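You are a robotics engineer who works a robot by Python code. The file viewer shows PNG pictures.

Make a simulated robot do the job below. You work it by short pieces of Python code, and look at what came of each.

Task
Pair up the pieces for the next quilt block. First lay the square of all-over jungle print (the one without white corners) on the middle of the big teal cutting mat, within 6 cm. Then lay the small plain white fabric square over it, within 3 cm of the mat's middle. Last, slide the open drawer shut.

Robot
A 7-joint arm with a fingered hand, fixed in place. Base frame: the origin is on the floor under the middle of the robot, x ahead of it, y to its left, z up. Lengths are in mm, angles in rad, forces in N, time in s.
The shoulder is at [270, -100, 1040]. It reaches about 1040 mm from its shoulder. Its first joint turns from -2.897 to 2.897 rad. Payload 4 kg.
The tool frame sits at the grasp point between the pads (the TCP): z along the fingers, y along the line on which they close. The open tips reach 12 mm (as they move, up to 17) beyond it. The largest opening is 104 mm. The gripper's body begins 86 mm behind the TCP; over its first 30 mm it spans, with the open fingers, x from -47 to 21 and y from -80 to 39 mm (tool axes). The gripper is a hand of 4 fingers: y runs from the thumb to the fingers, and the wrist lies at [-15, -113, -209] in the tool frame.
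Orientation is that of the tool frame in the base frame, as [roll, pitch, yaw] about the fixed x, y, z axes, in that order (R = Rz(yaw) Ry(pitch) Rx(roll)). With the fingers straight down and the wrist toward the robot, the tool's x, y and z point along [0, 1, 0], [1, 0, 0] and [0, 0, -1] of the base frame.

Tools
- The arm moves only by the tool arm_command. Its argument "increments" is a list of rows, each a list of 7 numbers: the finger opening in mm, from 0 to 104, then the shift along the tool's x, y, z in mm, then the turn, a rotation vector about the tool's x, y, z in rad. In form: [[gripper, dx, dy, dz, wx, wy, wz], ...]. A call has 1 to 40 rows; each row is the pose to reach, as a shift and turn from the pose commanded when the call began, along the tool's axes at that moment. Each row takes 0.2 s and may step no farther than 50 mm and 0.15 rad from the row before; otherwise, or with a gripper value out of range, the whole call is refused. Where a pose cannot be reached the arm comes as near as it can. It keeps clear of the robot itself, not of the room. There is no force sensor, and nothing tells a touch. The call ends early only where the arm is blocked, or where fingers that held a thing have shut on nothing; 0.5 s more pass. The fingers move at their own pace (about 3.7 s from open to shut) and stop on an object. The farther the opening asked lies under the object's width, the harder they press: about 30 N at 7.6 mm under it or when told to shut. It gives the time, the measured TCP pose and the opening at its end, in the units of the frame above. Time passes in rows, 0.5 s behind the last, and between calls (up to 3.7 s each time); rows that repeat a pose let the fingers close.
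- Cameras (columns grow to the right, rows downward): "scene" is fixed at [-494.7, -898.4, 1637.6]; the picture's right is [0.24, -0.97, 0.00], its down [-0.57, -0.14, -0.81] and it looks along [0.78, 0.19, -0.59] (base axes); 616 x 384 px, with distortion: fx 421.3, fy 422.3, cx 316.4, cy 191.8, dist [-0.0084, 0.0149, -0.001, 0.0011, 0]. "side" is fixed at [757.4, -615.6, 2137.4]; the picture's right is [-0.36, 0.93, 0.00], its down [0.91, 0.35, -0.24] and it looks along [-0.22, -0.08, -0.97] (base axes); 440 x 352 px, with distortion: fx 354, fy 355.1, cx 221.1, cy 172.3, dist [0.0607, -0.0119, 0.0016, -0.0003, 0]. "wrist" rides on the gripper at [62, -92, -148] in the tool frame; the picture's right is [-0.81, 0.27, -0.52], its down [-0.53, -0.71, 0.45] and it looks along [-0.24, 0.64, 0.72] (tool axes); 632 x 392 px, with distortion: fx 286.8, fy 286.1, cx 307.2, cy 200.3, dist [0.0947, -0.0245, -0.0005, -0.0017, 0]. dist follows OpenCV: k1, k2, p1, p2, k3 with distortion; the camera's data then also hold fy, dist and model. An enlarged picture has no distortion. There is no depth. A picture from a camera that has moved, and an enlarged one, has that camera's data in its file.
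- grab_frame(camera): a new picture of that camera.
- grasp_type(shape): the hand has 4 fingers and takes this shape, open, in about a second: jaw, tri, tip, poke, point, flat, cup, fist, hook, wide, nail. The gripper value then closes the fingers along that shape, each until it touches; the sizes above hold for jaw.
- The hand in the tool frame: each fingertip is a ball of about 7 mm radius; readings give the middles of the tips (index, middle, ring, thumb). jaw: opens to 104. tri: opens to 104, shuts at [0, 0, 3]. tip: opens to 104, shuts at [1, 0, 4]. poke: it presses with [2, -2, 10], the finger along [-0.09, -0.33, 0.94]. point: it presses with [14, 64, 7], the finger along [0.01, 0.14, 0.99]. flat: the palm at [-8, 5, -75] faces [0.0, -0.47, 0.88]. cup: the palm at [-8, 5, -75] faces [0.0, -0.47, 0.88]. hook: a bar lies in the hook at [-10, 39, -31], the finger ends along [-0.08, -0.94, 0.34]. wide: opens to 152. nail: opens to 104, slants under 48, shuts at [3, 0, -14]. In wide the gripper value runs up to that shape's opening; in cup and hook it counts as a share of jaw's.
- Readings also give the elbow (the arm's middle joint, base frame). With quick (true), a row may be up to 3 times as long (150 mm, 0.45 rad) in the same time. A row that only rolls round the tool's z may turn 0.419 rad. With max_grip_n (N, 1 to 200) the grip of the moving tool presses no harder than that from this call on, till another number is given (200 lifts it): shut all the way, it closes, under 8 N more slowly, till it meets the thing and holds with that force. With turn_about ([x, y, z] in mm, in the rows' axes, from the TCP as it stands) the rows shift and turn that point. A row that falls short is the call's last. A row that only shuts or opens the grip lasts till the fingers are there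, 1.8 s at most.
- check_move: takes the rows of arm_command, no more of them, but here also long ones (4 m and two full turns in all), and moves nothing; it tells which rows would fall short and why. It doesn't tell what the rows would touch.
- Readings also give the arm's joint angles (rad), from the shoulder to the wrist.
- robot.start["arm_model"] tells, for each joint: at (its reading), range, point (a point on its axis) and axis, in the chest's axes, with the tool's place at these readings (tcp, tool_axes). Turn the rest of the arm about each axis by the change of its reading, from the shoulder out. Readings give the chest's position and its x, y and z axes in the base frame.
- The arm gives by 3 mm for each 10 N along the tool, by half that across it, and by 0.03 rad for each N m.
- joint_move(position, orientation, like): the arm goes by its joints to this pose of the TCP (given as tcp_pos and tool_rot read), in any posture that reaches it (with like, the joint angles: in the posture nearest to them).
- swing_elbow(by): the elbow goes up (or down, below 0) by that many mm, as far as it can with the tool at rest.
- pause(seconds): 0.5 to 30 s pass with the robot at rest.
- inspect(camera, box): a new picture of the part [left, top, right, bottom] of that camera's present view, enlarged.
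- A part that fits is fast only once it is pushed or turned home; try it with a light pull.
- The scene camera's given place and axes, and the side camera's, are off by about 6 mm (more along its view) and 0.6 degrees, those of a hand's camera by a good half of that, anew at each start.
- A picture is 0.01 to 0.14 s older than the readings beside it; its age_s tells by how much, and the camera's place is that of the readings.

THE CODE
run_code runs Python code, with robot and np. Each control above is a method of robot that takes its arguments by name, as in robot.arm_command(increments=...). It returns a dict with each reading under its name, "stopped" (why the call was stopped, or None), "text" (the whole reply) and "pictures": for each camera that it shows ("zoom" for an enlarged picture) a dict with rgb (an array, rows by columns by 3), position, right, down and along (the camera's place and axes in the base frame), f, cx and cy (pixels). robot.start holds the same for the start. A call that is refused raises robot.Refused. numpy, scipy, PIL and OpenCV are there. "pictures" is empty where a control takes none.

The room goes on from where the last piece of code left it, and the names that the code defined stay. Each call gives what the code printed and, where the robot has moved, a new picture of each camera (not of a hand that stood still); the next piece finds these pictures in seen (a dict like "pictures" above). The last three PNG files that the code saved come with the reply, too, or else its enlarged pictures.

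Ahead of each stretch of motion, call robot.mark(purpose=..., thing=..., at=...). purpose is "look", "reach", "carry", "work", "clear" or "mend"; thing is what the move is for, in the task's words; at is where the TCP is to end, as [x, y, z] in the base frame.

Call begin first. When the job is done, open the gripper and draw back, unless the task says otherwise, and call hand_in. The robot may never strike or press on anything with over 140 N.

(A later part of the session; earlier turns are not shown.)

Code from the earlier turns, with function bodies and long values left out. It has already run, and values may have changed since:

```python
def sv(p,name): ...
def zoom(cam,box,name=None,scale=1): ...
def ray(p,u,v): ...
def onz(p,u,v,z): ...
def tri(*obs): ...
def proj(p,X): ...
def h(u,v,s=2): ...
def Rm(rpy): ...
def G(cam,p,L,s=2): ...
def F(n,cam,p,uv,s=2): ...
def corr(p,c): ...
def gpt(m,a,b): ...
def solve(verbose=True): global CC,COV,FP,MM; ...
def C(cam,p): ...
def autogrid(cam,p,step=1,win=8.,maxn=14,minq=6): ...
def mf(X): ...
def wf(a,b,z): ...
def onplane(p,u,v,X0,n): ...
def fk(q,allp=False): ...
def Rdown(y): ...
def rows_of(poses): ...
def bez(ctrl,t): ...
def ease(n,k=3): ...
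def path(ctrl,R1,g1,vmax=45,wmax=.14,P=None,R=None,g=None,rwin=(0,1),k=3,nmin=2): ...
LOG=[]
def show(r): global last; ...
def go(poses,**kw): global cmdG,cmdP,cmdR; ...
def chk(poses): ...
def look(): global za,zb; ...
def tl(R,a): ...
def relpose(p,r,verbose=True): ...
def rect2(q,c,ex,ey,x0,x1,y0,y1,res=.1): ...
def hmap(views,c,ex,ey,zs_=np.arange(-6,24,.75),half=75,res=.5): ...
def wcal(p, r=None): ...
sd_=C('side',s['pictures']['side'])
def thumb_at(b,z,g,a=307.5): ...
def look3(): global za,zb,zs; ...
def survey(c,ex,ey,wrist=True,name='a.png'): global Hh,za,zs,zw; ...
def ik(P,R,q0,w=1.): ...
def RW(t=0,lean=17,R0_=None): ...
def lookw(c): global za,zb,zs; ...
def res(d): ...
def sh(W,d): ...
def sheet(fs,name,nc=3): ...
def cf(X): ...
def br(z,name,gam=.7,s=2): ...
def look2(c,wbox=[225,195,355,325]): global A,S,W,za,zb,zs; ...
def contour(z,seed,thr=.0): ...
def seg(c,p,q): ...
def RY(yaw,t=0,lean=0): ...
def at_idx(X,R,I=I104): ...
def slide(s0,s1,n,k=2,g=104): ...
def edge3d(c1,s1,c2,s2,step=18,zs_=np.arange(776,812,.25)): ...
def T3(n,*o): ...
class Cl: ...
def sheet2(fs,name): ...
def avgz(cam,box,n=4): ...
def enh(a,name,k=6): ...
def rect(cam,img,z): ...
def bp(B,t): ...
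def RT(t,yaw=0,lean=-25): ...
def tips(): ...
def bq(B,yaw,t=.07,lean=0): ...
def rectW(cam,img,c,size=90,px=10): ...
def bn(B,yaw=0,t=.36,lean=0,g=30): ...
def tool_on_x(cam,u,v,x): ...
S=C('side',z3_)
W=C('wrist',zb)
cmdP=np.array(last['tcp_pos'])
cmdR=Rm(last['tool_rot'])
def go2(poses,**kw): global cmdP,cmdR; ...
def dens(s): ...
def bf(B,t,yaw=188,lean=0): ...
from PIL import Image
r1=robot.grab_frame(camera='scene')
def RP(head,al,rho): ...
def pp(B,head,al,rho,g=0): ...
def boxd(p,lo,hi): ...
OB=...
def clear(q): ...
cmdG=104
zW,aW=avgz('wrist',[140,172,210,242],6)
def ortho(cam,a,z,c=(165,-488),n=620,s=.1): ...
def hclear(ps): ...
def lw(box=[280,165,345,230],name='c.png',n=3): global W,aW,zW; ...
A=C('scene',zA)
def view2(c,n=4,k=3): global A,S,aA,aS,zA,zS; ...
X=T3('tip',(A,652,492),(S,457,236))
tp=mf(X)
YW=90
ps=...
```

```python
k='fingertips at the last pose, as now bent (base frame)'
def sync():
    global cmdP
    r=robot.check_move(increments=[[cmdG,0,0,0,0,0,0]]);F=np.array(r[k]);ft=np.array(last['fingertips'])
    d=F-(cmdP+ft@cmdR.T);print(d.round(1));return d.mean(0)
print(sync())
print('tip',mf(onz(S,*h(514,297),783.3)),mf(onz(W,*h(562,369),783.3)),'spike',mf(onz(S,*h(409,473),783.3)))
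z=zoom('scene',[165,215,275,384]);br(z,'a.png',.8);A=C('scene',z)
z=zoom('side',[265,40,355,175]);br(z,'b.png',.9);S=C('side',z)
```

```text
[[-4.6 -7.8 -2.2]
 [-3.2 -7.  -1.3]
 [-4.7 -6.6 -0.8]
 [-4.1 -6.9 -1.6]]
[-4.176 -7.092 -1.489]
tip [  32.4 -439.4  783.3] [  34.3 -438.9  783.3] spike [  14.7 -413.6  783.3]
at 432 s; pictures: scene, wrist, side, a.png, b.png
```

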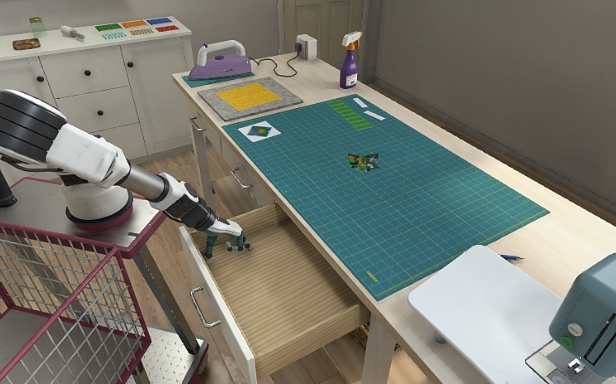

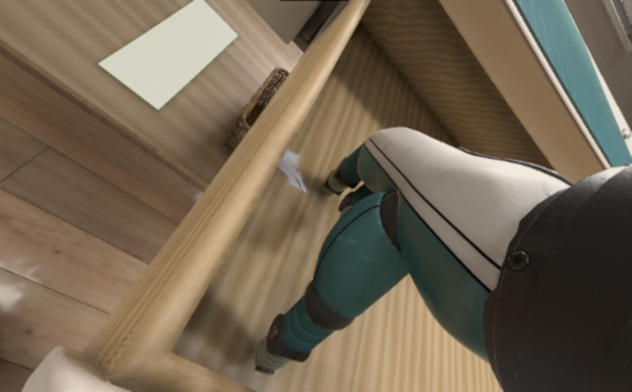

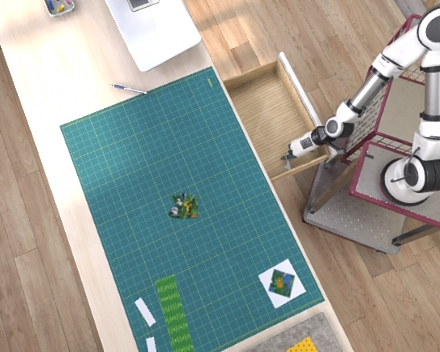

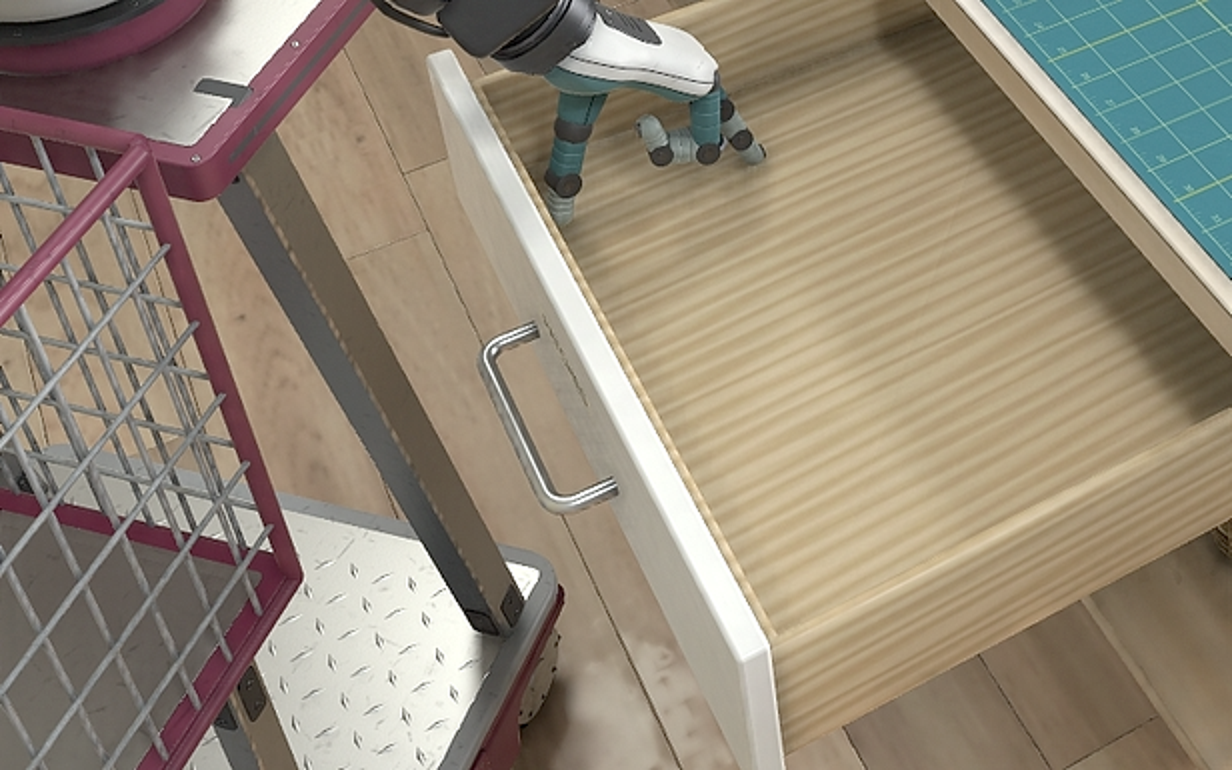

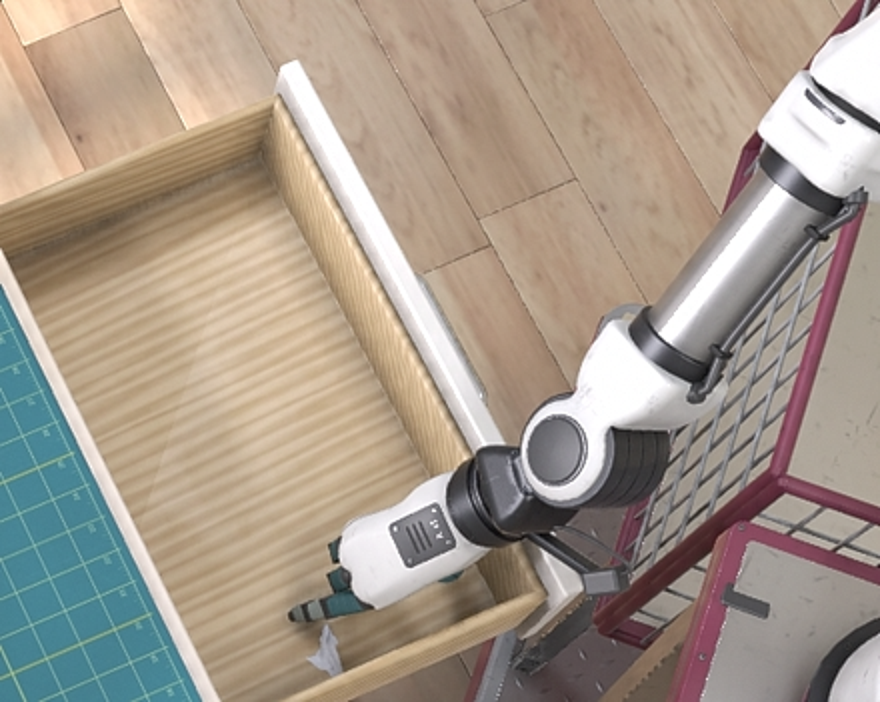

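```python
print('panel corners',mf(onz(A,*h(428,57),878)),mf(onz(A,*h(447,50),878)),mf(onz(A,*h(742,660),878)),mf(onz(A,*h(769,646),878)))
print('inner floor corner',mf(onz(S,*h(262,160),781.5)),mf(onz(S,*h(400,420),781.5)),'wall top',mf(onz(S,*h(274,108),858)))
print(mf(np.array(LOG[-2][3]['tcp_pos'])),mf(np.array(LOG[-1][3]['tcp_pos'])))
a0=np.asarray(r1['pictures']['scene']['rgb']);a1=np.asarray(seen['scene']['rgb'])
Image.fromarray(np.hstack([a0[215:384,165:275],a1[215:384,165:275]])).resize((1100,845),Image.BICUBIC).save('a.png')
```

```text
panel corners [ -35.  -588.2  878. ] [ -35.6 -576.6  878. ] [ 420.8 -587.6  878. ] [ 420.7 -574.8  878. ]
inner floor corner [ 400.6 -565.1  781.5] [ 156.4 -565.4  781.5] wall top [ 402.1 -563.3  858. ]
[  23.6 -478.1  792.4] [  46.3 -486.   791.7]
at 432 s; pictures: a.png
```

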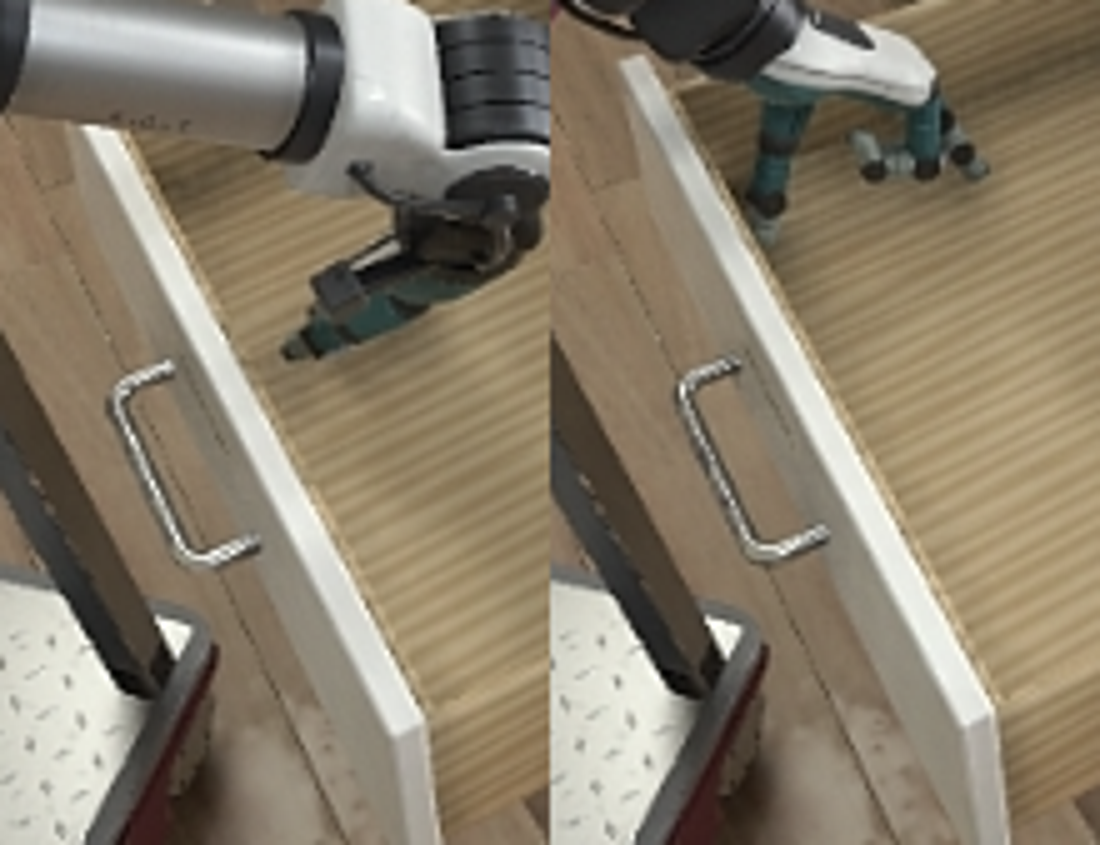

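```python
cmdP=cmdP+np.array([-4.2,-7.1,-1.5])
OB['fwall']=([-30,-577,770],[413,-565,858]);OB['panel']=([-36,-589,760],[421,-575,878]);OB['lwall']=([-30,-577,770],[-18.5,-200,858]);OB['rwall']=([402,-577,770],[414,-200,858])
YW=120
ps=[bq(wf(47,-431,787),91,.13,7)]
ps+=[bq(wf(47-3*s,-431-11*s,795),91+(YW-91)*s,.13,7-7*s) for s in ease(6,2)]
ps+=[bq(wf(44,-442,z_),YW,.13,0) for z_ in (789,783)]+[bq(wf(41,-442,778),YW,.13,0),bq(wf(35,-441,778),YW,.13,0)]
print(hclear(ps));chk(ps)
robot.mark(purpose='mend',thing='small plain white fabric square',at=[float(x) for x in ps[-1][0]])
r=go2(ps,max_grip_n=1)
look2(wf(25,-432,783),[270,150,360,240])
```

```text
{'table': 126, 'fwall': 8, 'panel': 18, 'lwall': 36, 'rwall': 274, 'floor': 0}
11 every row is in reach
fingertips at the last pose, as now bent (base frame): [[312.0, -508.0, 779.0], [251.0, -499.0, 835.0], [245.0, -514.0, 845.0], [195.0, -474.0, 795.0]]
time_s: 434.8
tcp_pos: [250.1, -493.3, 794.9]
tool_rot: [-3.035, 0.023, 1.291]
finger_gap: 96.4
shape: tip
fingertips: [[-3.8, 57.5, 1.8], [-9.2, -4.3, -46.4], [-24.7, -6.5, -55.6], [0.6, -58.6, 0.9]]
joint angles: [-0.681, -0.723, -2.426, 2.327, 0.391, 0.243, -1.991]
elbow: [52.1, -309.3, 1339.8]
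joints allow a turn about the tool's z of: [0.698, -3.142]
chest position: [270.1, -1.3, 1038.1]
chest axes: [[1.0, -0.0001, -0.0006], [0.0001, 1.0, 0.0014], [0.0006, -0.0014, 1.0]]
stopped None cmd [ 251.3 -489.8  787.9] err [-1.2 -3.5  7. ] rot err [-0.023 -0.021  0.018]
tips world [[303.8, -512.9, 787.1], [248.5, -501.3, 841.7], [243.1, -515.6, 851.4], [194.2, -476.5, 800.2]]
[array([  42.6, -436.6,  787.1]), array([  73.7, -483.7,  841.7]), array([  87.6, -477.4,  851.4]), array([  94.7, -539.6,  800.2])]
at 435 s; pictures: scene, wrist, side, a.png, b.png, c.png
```

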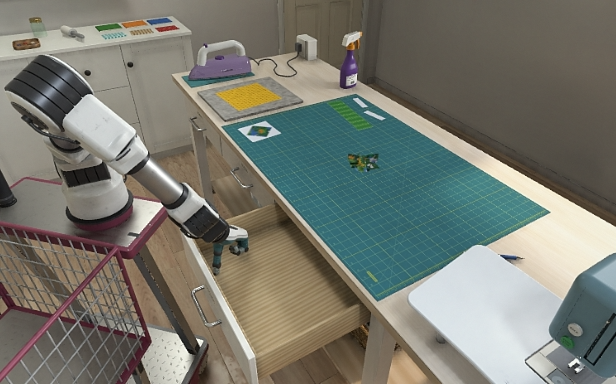

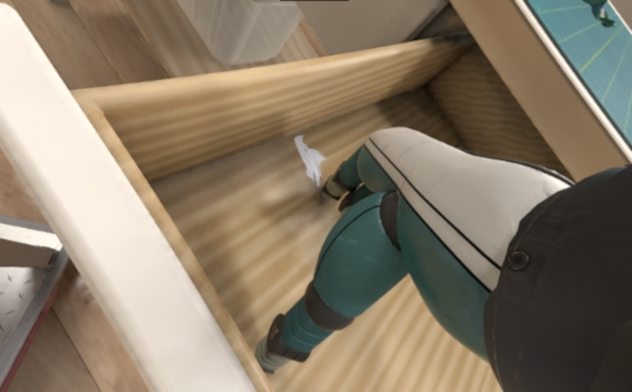

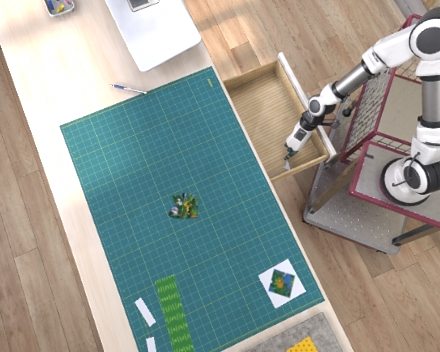

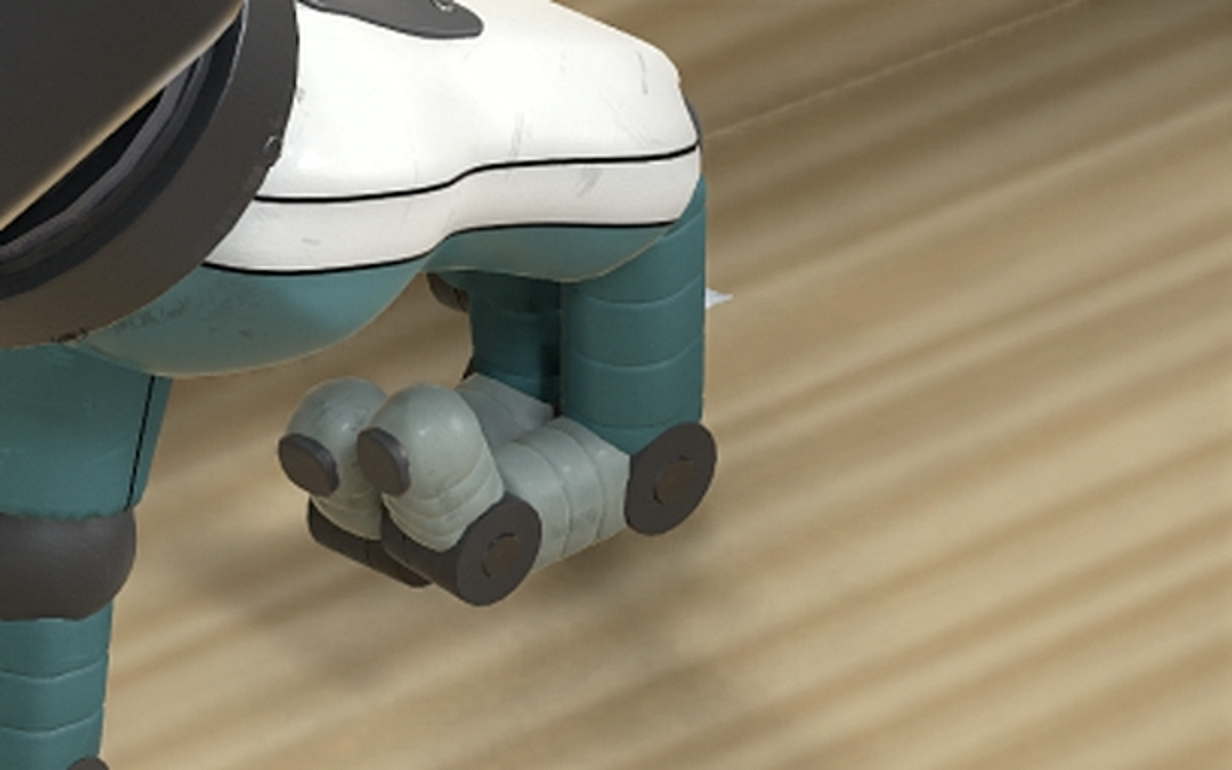

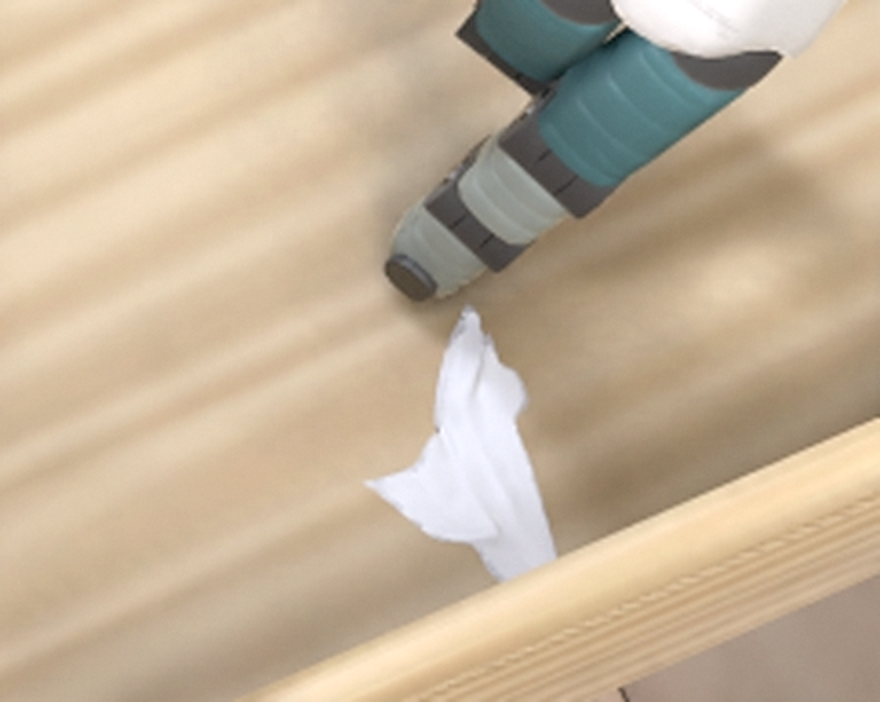

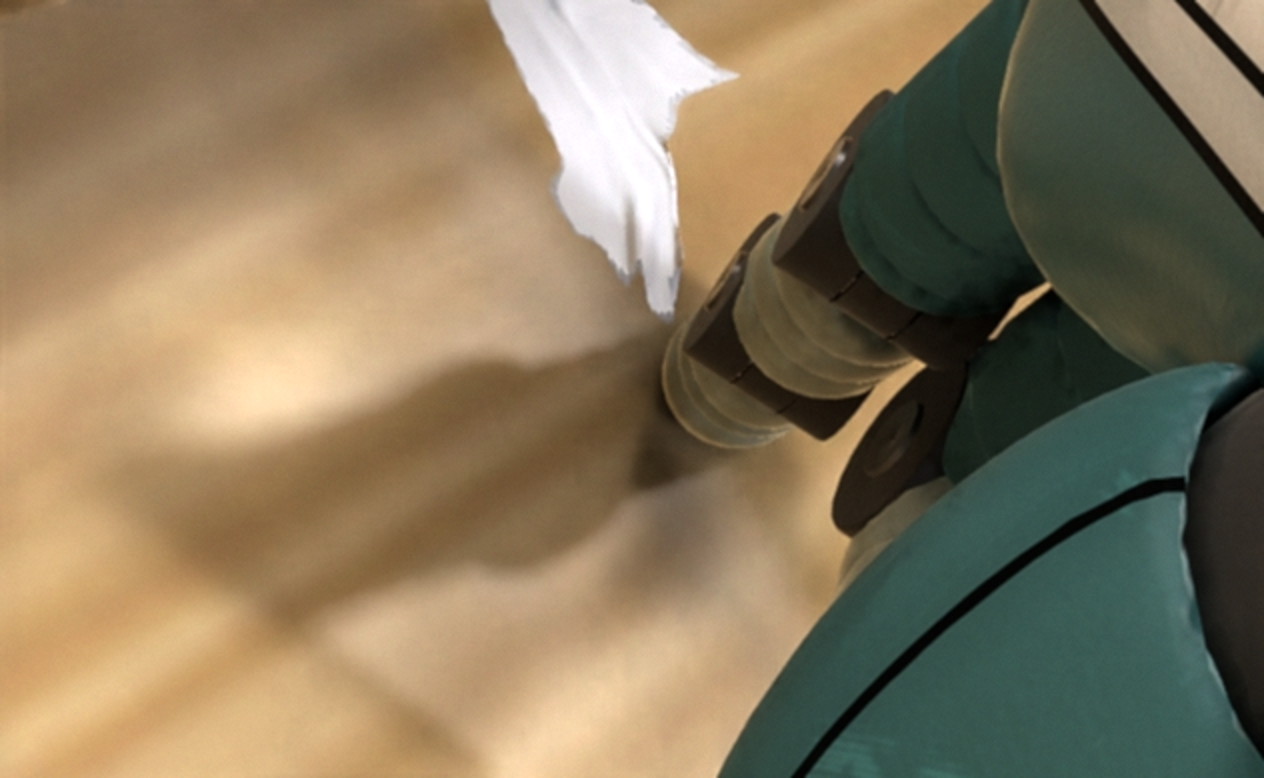

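```python
ps=[bq(wf(a_,-441,778),YW,.12,0) for a_ in (32,28,24,22)]
robot.mark(purpose='mend',thing='small plain white fabric square',at=[float(x) for x in ps[-1][0]])
r=go2(ps,max_grip_n=1)
look2(wf(25,-432,783),[275,130,355,210])
```

```text
time_s: 436.3
tcp_pos: [260.0, -486.2, 793.8]
tool_rot: [-3.055, 0.02, 1.281]
finger_gap: 91.1
shape: tip
fingertips: [[-0.5, 60.2, 1.2], [-9.2, -4.3, -46.4], [-24.7, -6.5, -55.6], [0.6, -58.6, 0.9]]
joint angles: [-0.651, -0.738, -2.386, 2.358, 0.4, 0.209, -1.991]
elbow: [37.7, -308.2, 1335.5]
joints allow a turn about the tool's z of: [0.524, -3.142]
chest position: [270.5, -1.9, 1039.6]
chest axes: [[1.0, 0.0, -0.0006], [0.0, 1.0, 0.0015], [0.0006, -0.0015, 1.0]]
stopped None cmd [ 260.4 -480.6  787.4] err [-0.4 -5.6  6.4] rot err [-0.033 -0.017  0.027]
tips world [[317.2, -503.9, 787.4], [257.4, -494.0, 840.6], [251.7, -508.3, 850.2], [204.2, -468.8, 798.0]]
[array([  26.8, -433.5,  787.4]), array([  62.3, -482.6,  840.6]), array([  76.4, -476.5,  850.2]), array([  82.2, -538. ,  798. ])]
at 439 s; pictures: scene, wrist, side, a.png, b.png, c.png
```

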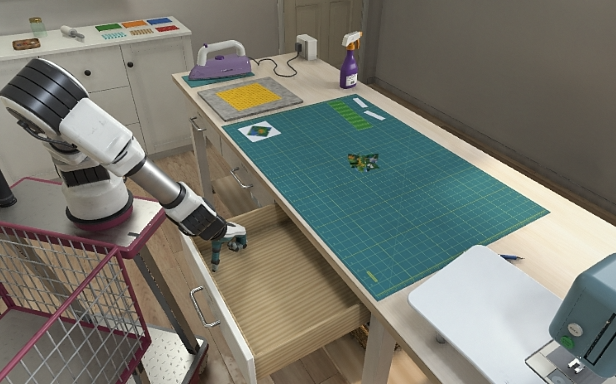

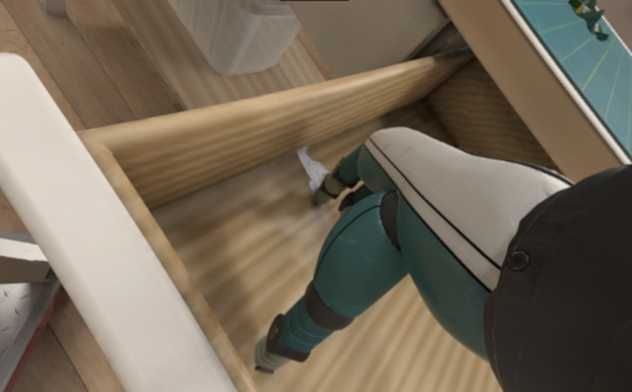

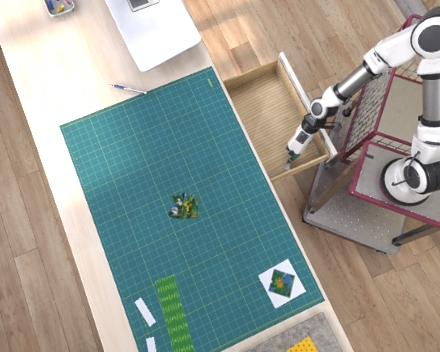

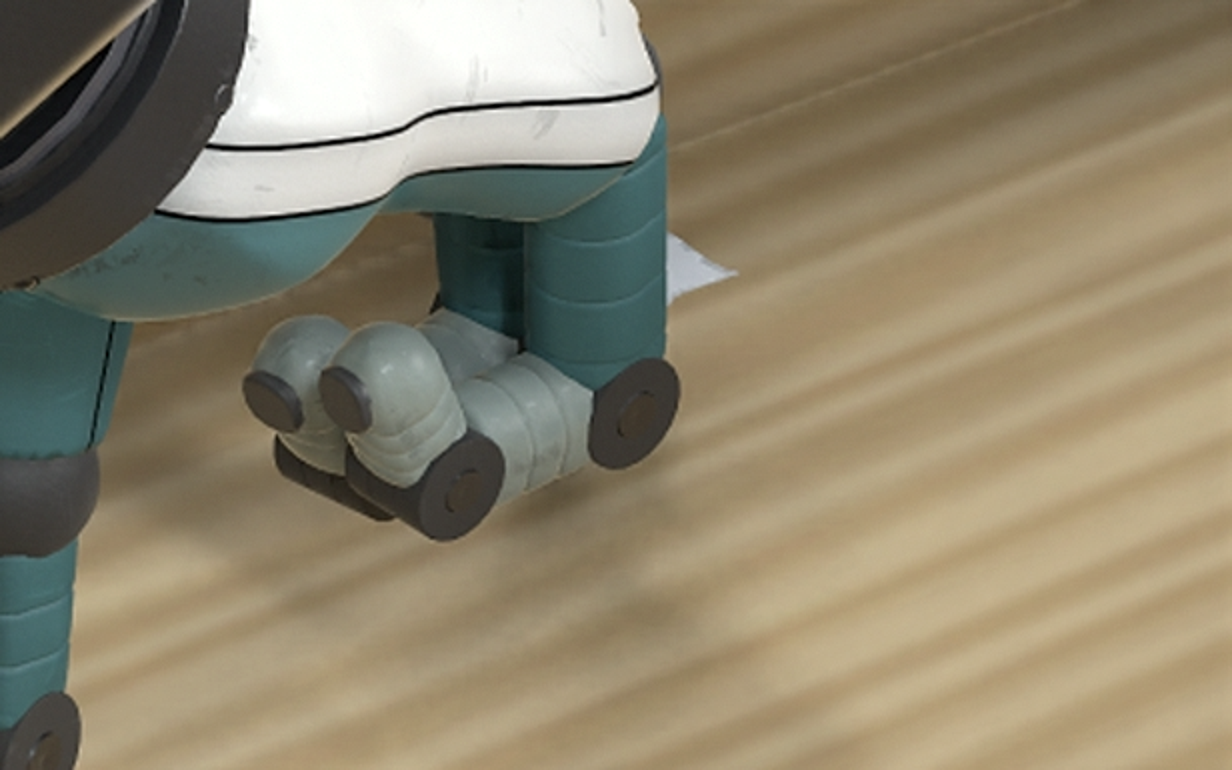

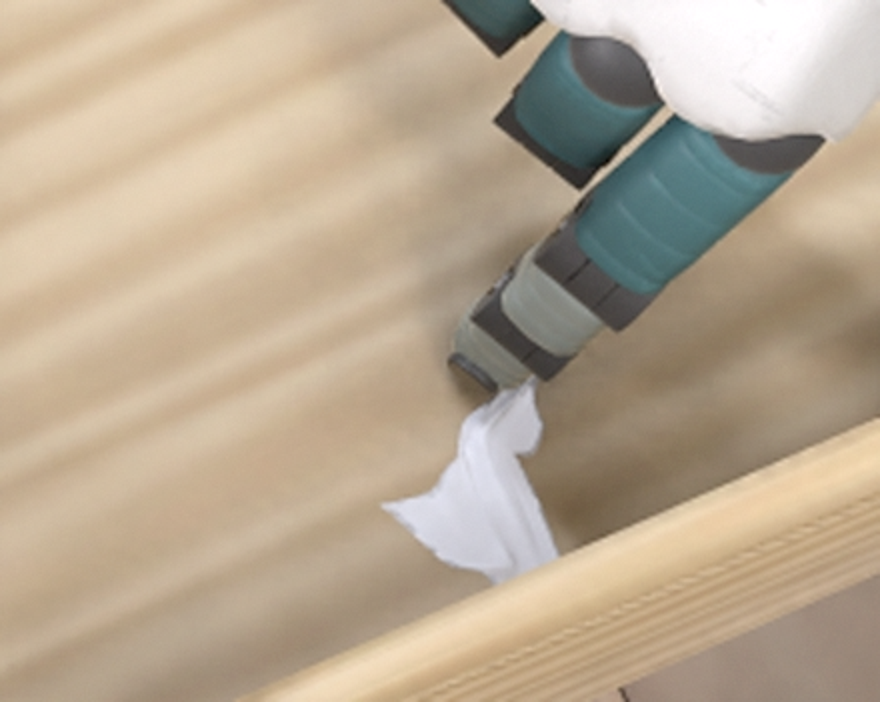

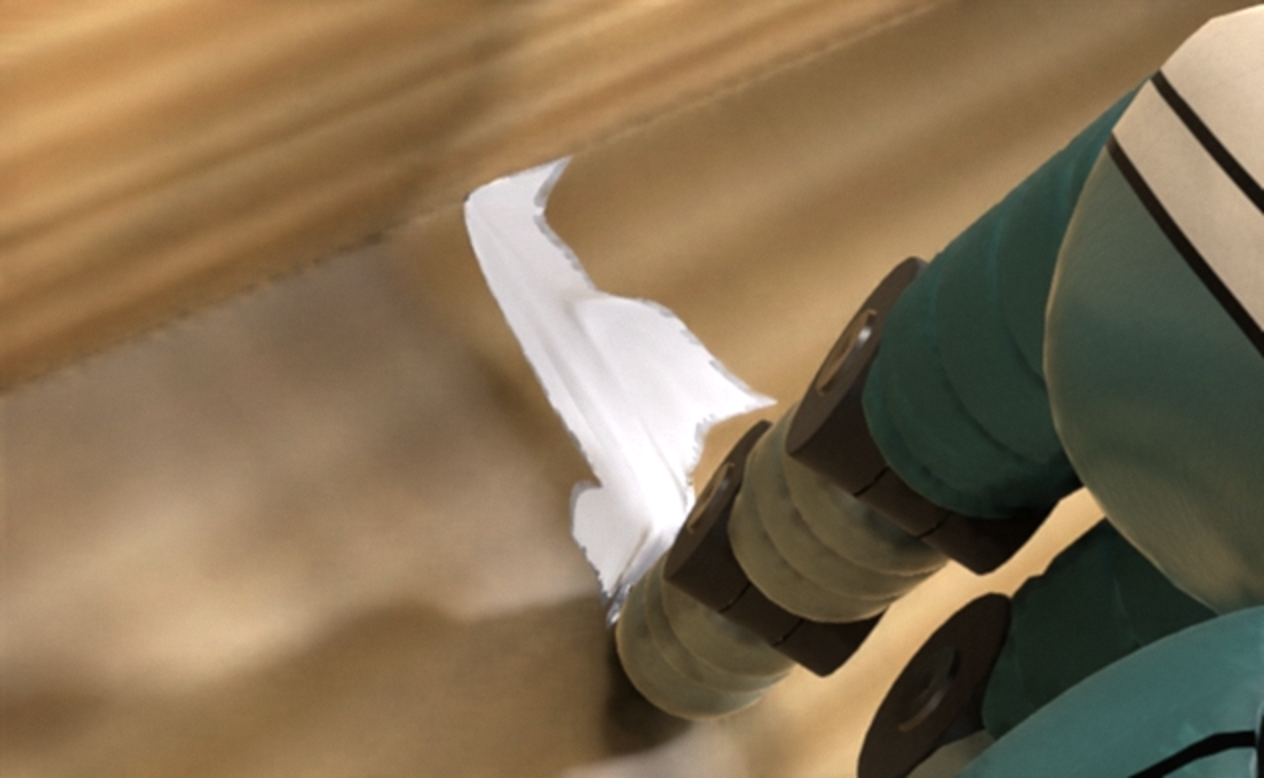

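```python
ps=[bq(wf(22,-440,795.5),YW,.10,-5)]
robot.mark(purpose='work',thing='small plain white fabric square',at=[float(x) for x in ps[-1][0]])
r=go2(ps,max_grip_n=1)
look2(wf(25,-432,783),[275,130,355,210])
```

```text
time_s: 440.2
tcp_pos: [261.6, -481.8, 805.1]
tool_rot: [-3.038, -0.076, 1.287]
finger_gap: 90.7
shape: tip
fingertips: [[3.1, 51.3, 5.5], [-9.2, -4.3, -46.4], [-24.7, -6.5, -55.6], [0.6, -58.6, 0.9]]
joint angles: [-0.707, -0.7, -2.438, 2.309, 0.347, 0.346, -1.873]
elbow: [63.5, -315.8, 1345.5]
joints allow a turn about the tool's z of: [0.873, -3.142]
chest position: [270.9, -2.2, 1039.4]
chest axes: [[1.0, 0.0001, -0.001], [-0.0001, 1.0, 0.0019], [0.001, -0.0019, 1.0]]
stopped None cmd [ 260.9 -481.5  803.7] err [ 0.7 -0.3  1.4] rot err [ 0.002 -0.01   0.011]
tips world [[311.1, -492.2, 794.6], [258.5, -494.1, 850.9], [252.8, -509.3, 859.0], [205.6, -465.3, 810.3]]
[array([  22.8, -446.1,  794.6]), array([  61.5, -481.7,  850.9]), array([  76.3, -475. ,  859. ]), array([  78.7, -539.5,  810.3])]
at 443 s; pictures: scene, wrist, side, a.png, b.png, c.png
```

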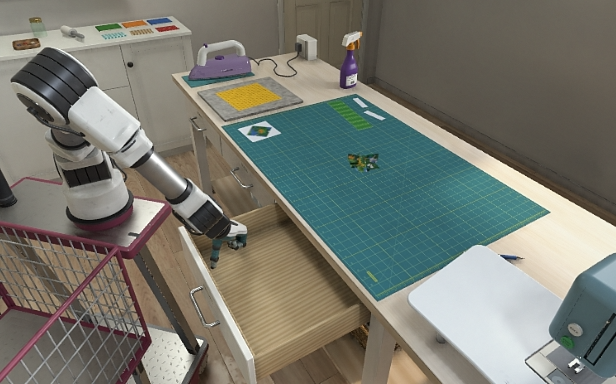

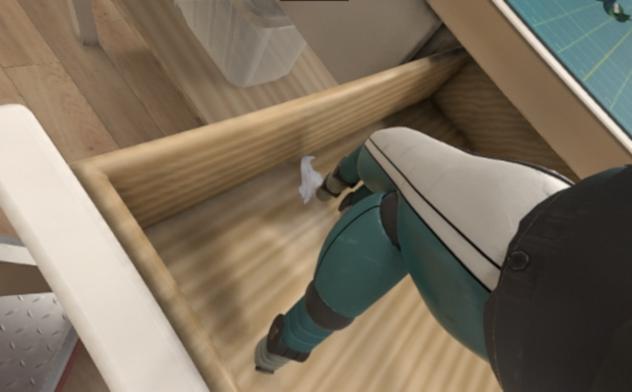

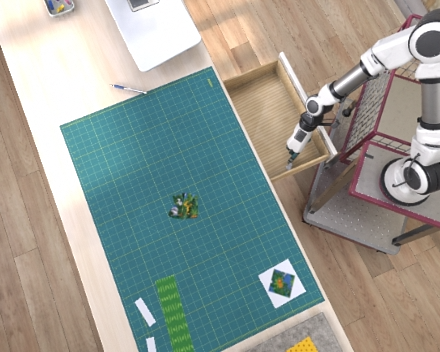

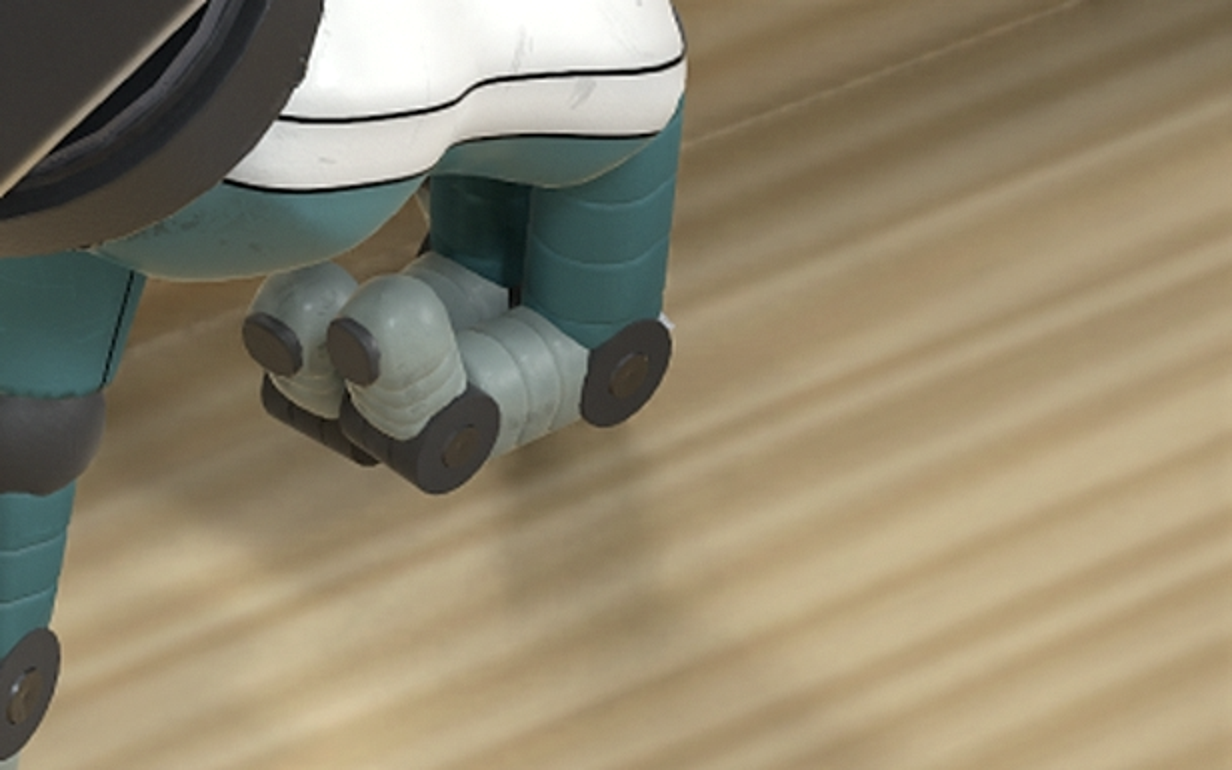

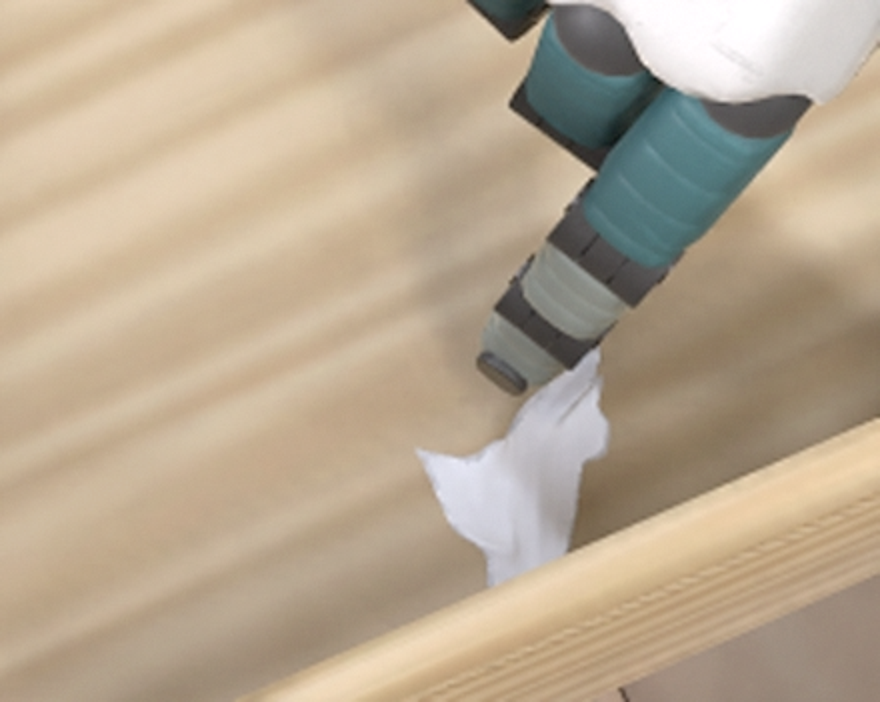

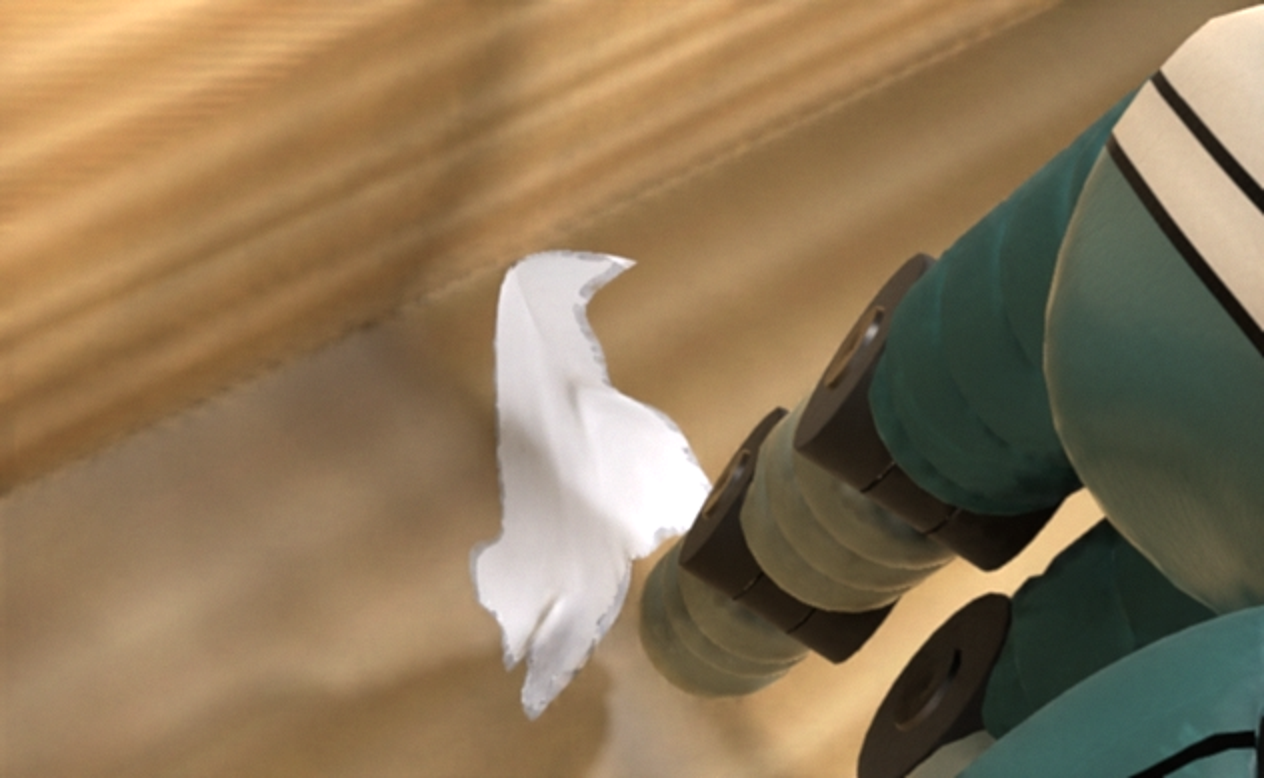

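```python
r=robot.pause(seconds=.5);show(r);print([mf(x) for x in tips()])
lw([275,140,345,210],'a.png',2)
X=wf(8,-438,783);u2,v2=proj(sd_,X)[0];zS,aS=avgz('side',[u2-10,v2-8,u2+10,v2+8],3);S=C('side',zS)
Image.fromarray(np.hstack([ortho(W,aW,782,(8,-438)),ortho(S,aS,782,(8,-438))])).save('c.png');print(mf(W['position']))
```

```text
time_s: 445.1
tcp_pos: [261.2, -482.0, 805.6]
tool_rot: [-3.036, -0.075, 1.288]
finger_gap: 90.8
shape: tip
fingertips: [[0.1, 58.1, 1.9], [-9.2, -4.3, -46.4], [-24.7, -6.5, -55.6], [0.6, -58.6, 0.9]]
joint angles: [-0.712, -0.695, -2.442, 2.309, 0.347, 0.347, -1.869]
elbow: [64.7, -313.1, 1344.5]
chest position: [270.8, -2.2, 1039.4]
chest axes: [[1.0, 0.0, -0.001], [0.0, 1.0, 0.0019], [0.001, -0.0019, 1.0]]
stopped None cmd [ 260.9 -481.5  803.7] err [ 0.3 -0.5  1.9] rot err [ 0.004 -0.011  0.01 ]
tips world [[316.7, -497.4, 797.6], [258.3, -494.3, 851.4], [252.6, -509.5, 859.6], [205.2, -465.5, 810.9]]
[array([  22.6, -438.4,  797.6]), array([  61.8, -481.8,  851.4]), array([  76.6, -475. ,  859.6]), array([  79.2, -539.6,  810.9])]
[  44.8 -580.6  973.4]
at 448 s; pictures: scene, wrist, side, a.png, c.png
```

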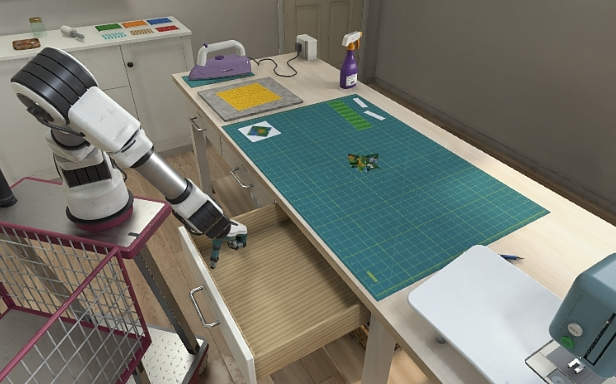

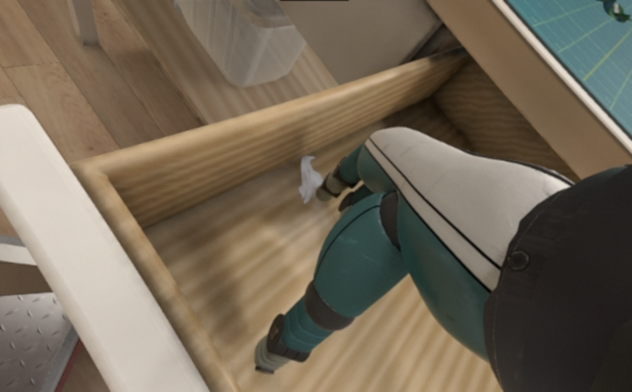

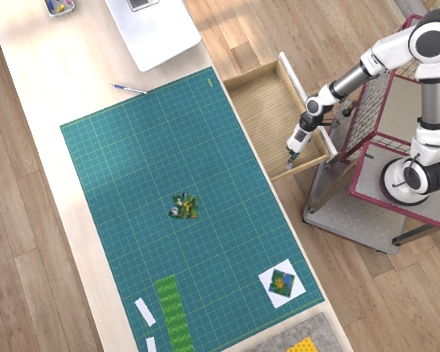

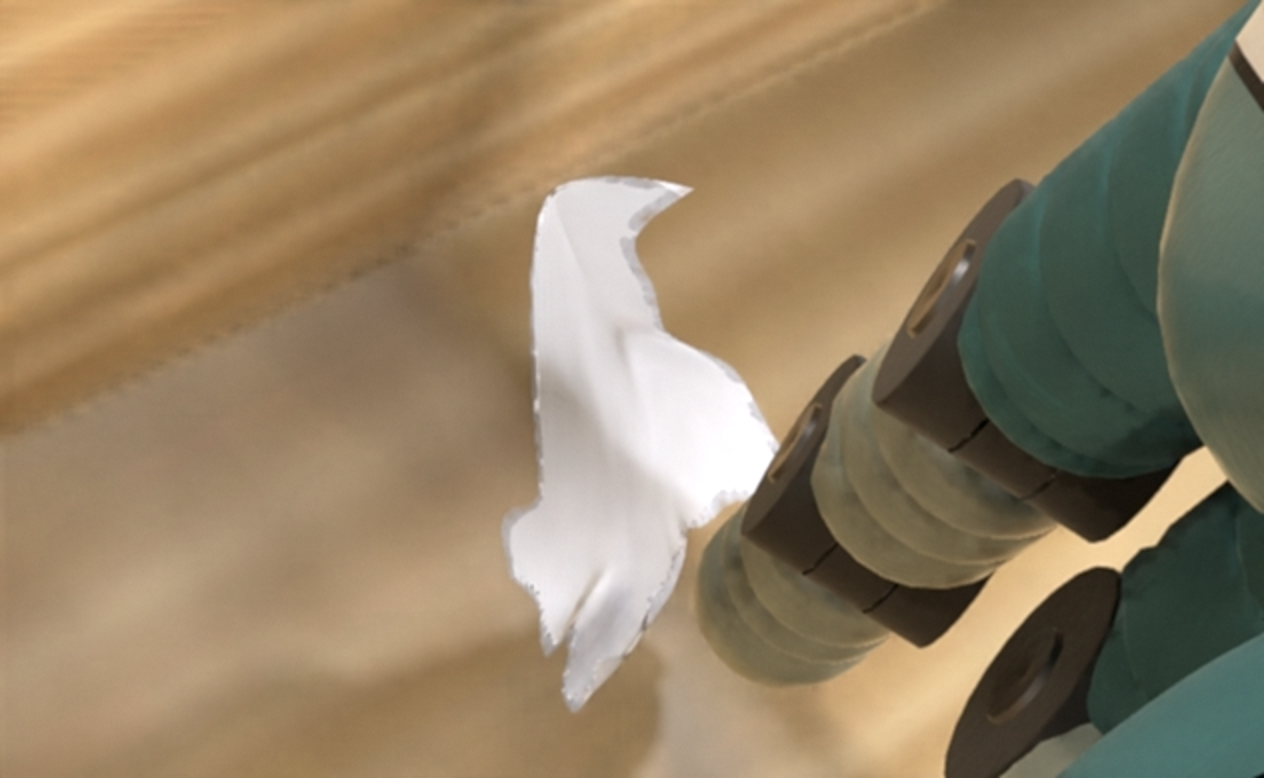

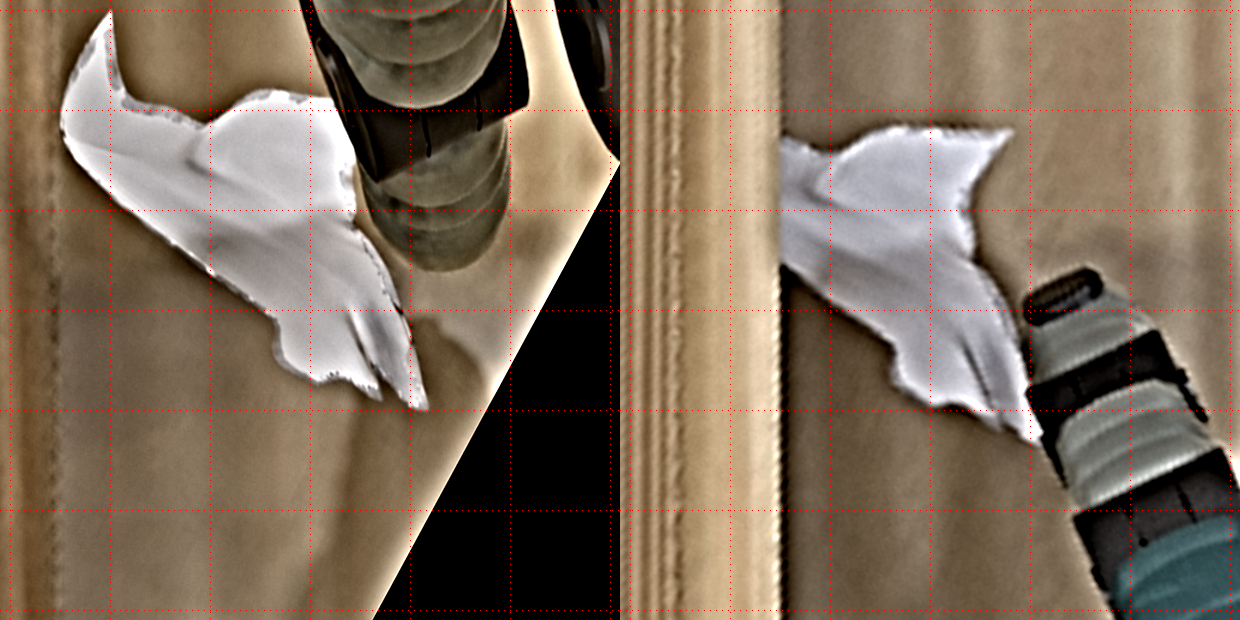

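```python
YW=102
ps=[bq(wf(22+1*s,-440+11*s,795.5),120+(YW-120)*s,.10-.02*s,-5+5*s) for s in ease(4,2)]
ps+=[bq(wf(23,-429,789),YW,.08),bq(wf(21,-429,784.5),YW,.08),bq(wf(17,-429,784),YW,.08),bq(wf(12,-429,784),YW,.08)]
print(hclear(ps));chk(ps)
robot.mark(purpose='mend',thing='small plain white fabric square',at=[float(x) for x in ps[-1][0]])
r=go2(ps,max_grip_n=1)
look2(wf(10,-430,783),[275,140,355,220])
```

```text
{'table': 126, 'fwall': 14, 'panel': 24, 'lwall': 20, 'rwall': 290, 'floor': 2}
8 every row is in reach
fingertips at the last pose, as now bent (base frame): [[331.0, -498.0, 784.0], [278.0, -473.0, 838.0], [267.0, -485.0, 847.0], [234.0, -434.0, 794.0]]
time_s: 452.6
tcp_pos: [282.7, -466.7, 793.0]
tool_rot: [-3.074, 0.016, 0.98]
finger_gap: 90.4
shape: tip
fingertips: [[-0.6, 59.0, 1.2], [-9.2, -4.3, -46.4], [-24.7, -6.5, -55.6], [0.6, -58.6, 0.9]]
joint angles: [-0.543, -0.805, -2.231, 2.499, 0.466, -0.105, -1.803]
elbow: [11.6, -297.4, 1317.5]
joints allow a turn about the tool's z of: [0.175, -3.665]
chest position: [270.7, -2.0, 1039.5]
chest axes: [[1.0, 0.0, -0.0008], [0.0, 1.0, 0.0016], [0.0008, -0.0016, 1.0]]
stopped None cmd [ 282.9 -465.6  791.1] err [-0.2 -1.1  1.9] rot err [-0.012 -0.015  0.013]
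tips world [[331.1, -500.0, 787.8], [277.0, -473.1, 839.7], [267.2, -484.9, 849.3], [234.5, -433.6, 796.0]]
[array([  14.2, -426.4,  787.8]), array([  33.5, -483.6,  839.7]), array([  48.9, -482.2,  849.3]), array([  35.9, -541.7,  796. ])]
at 455 s; pictures: scene, wrist, side, a.png, b.png, c.png
```

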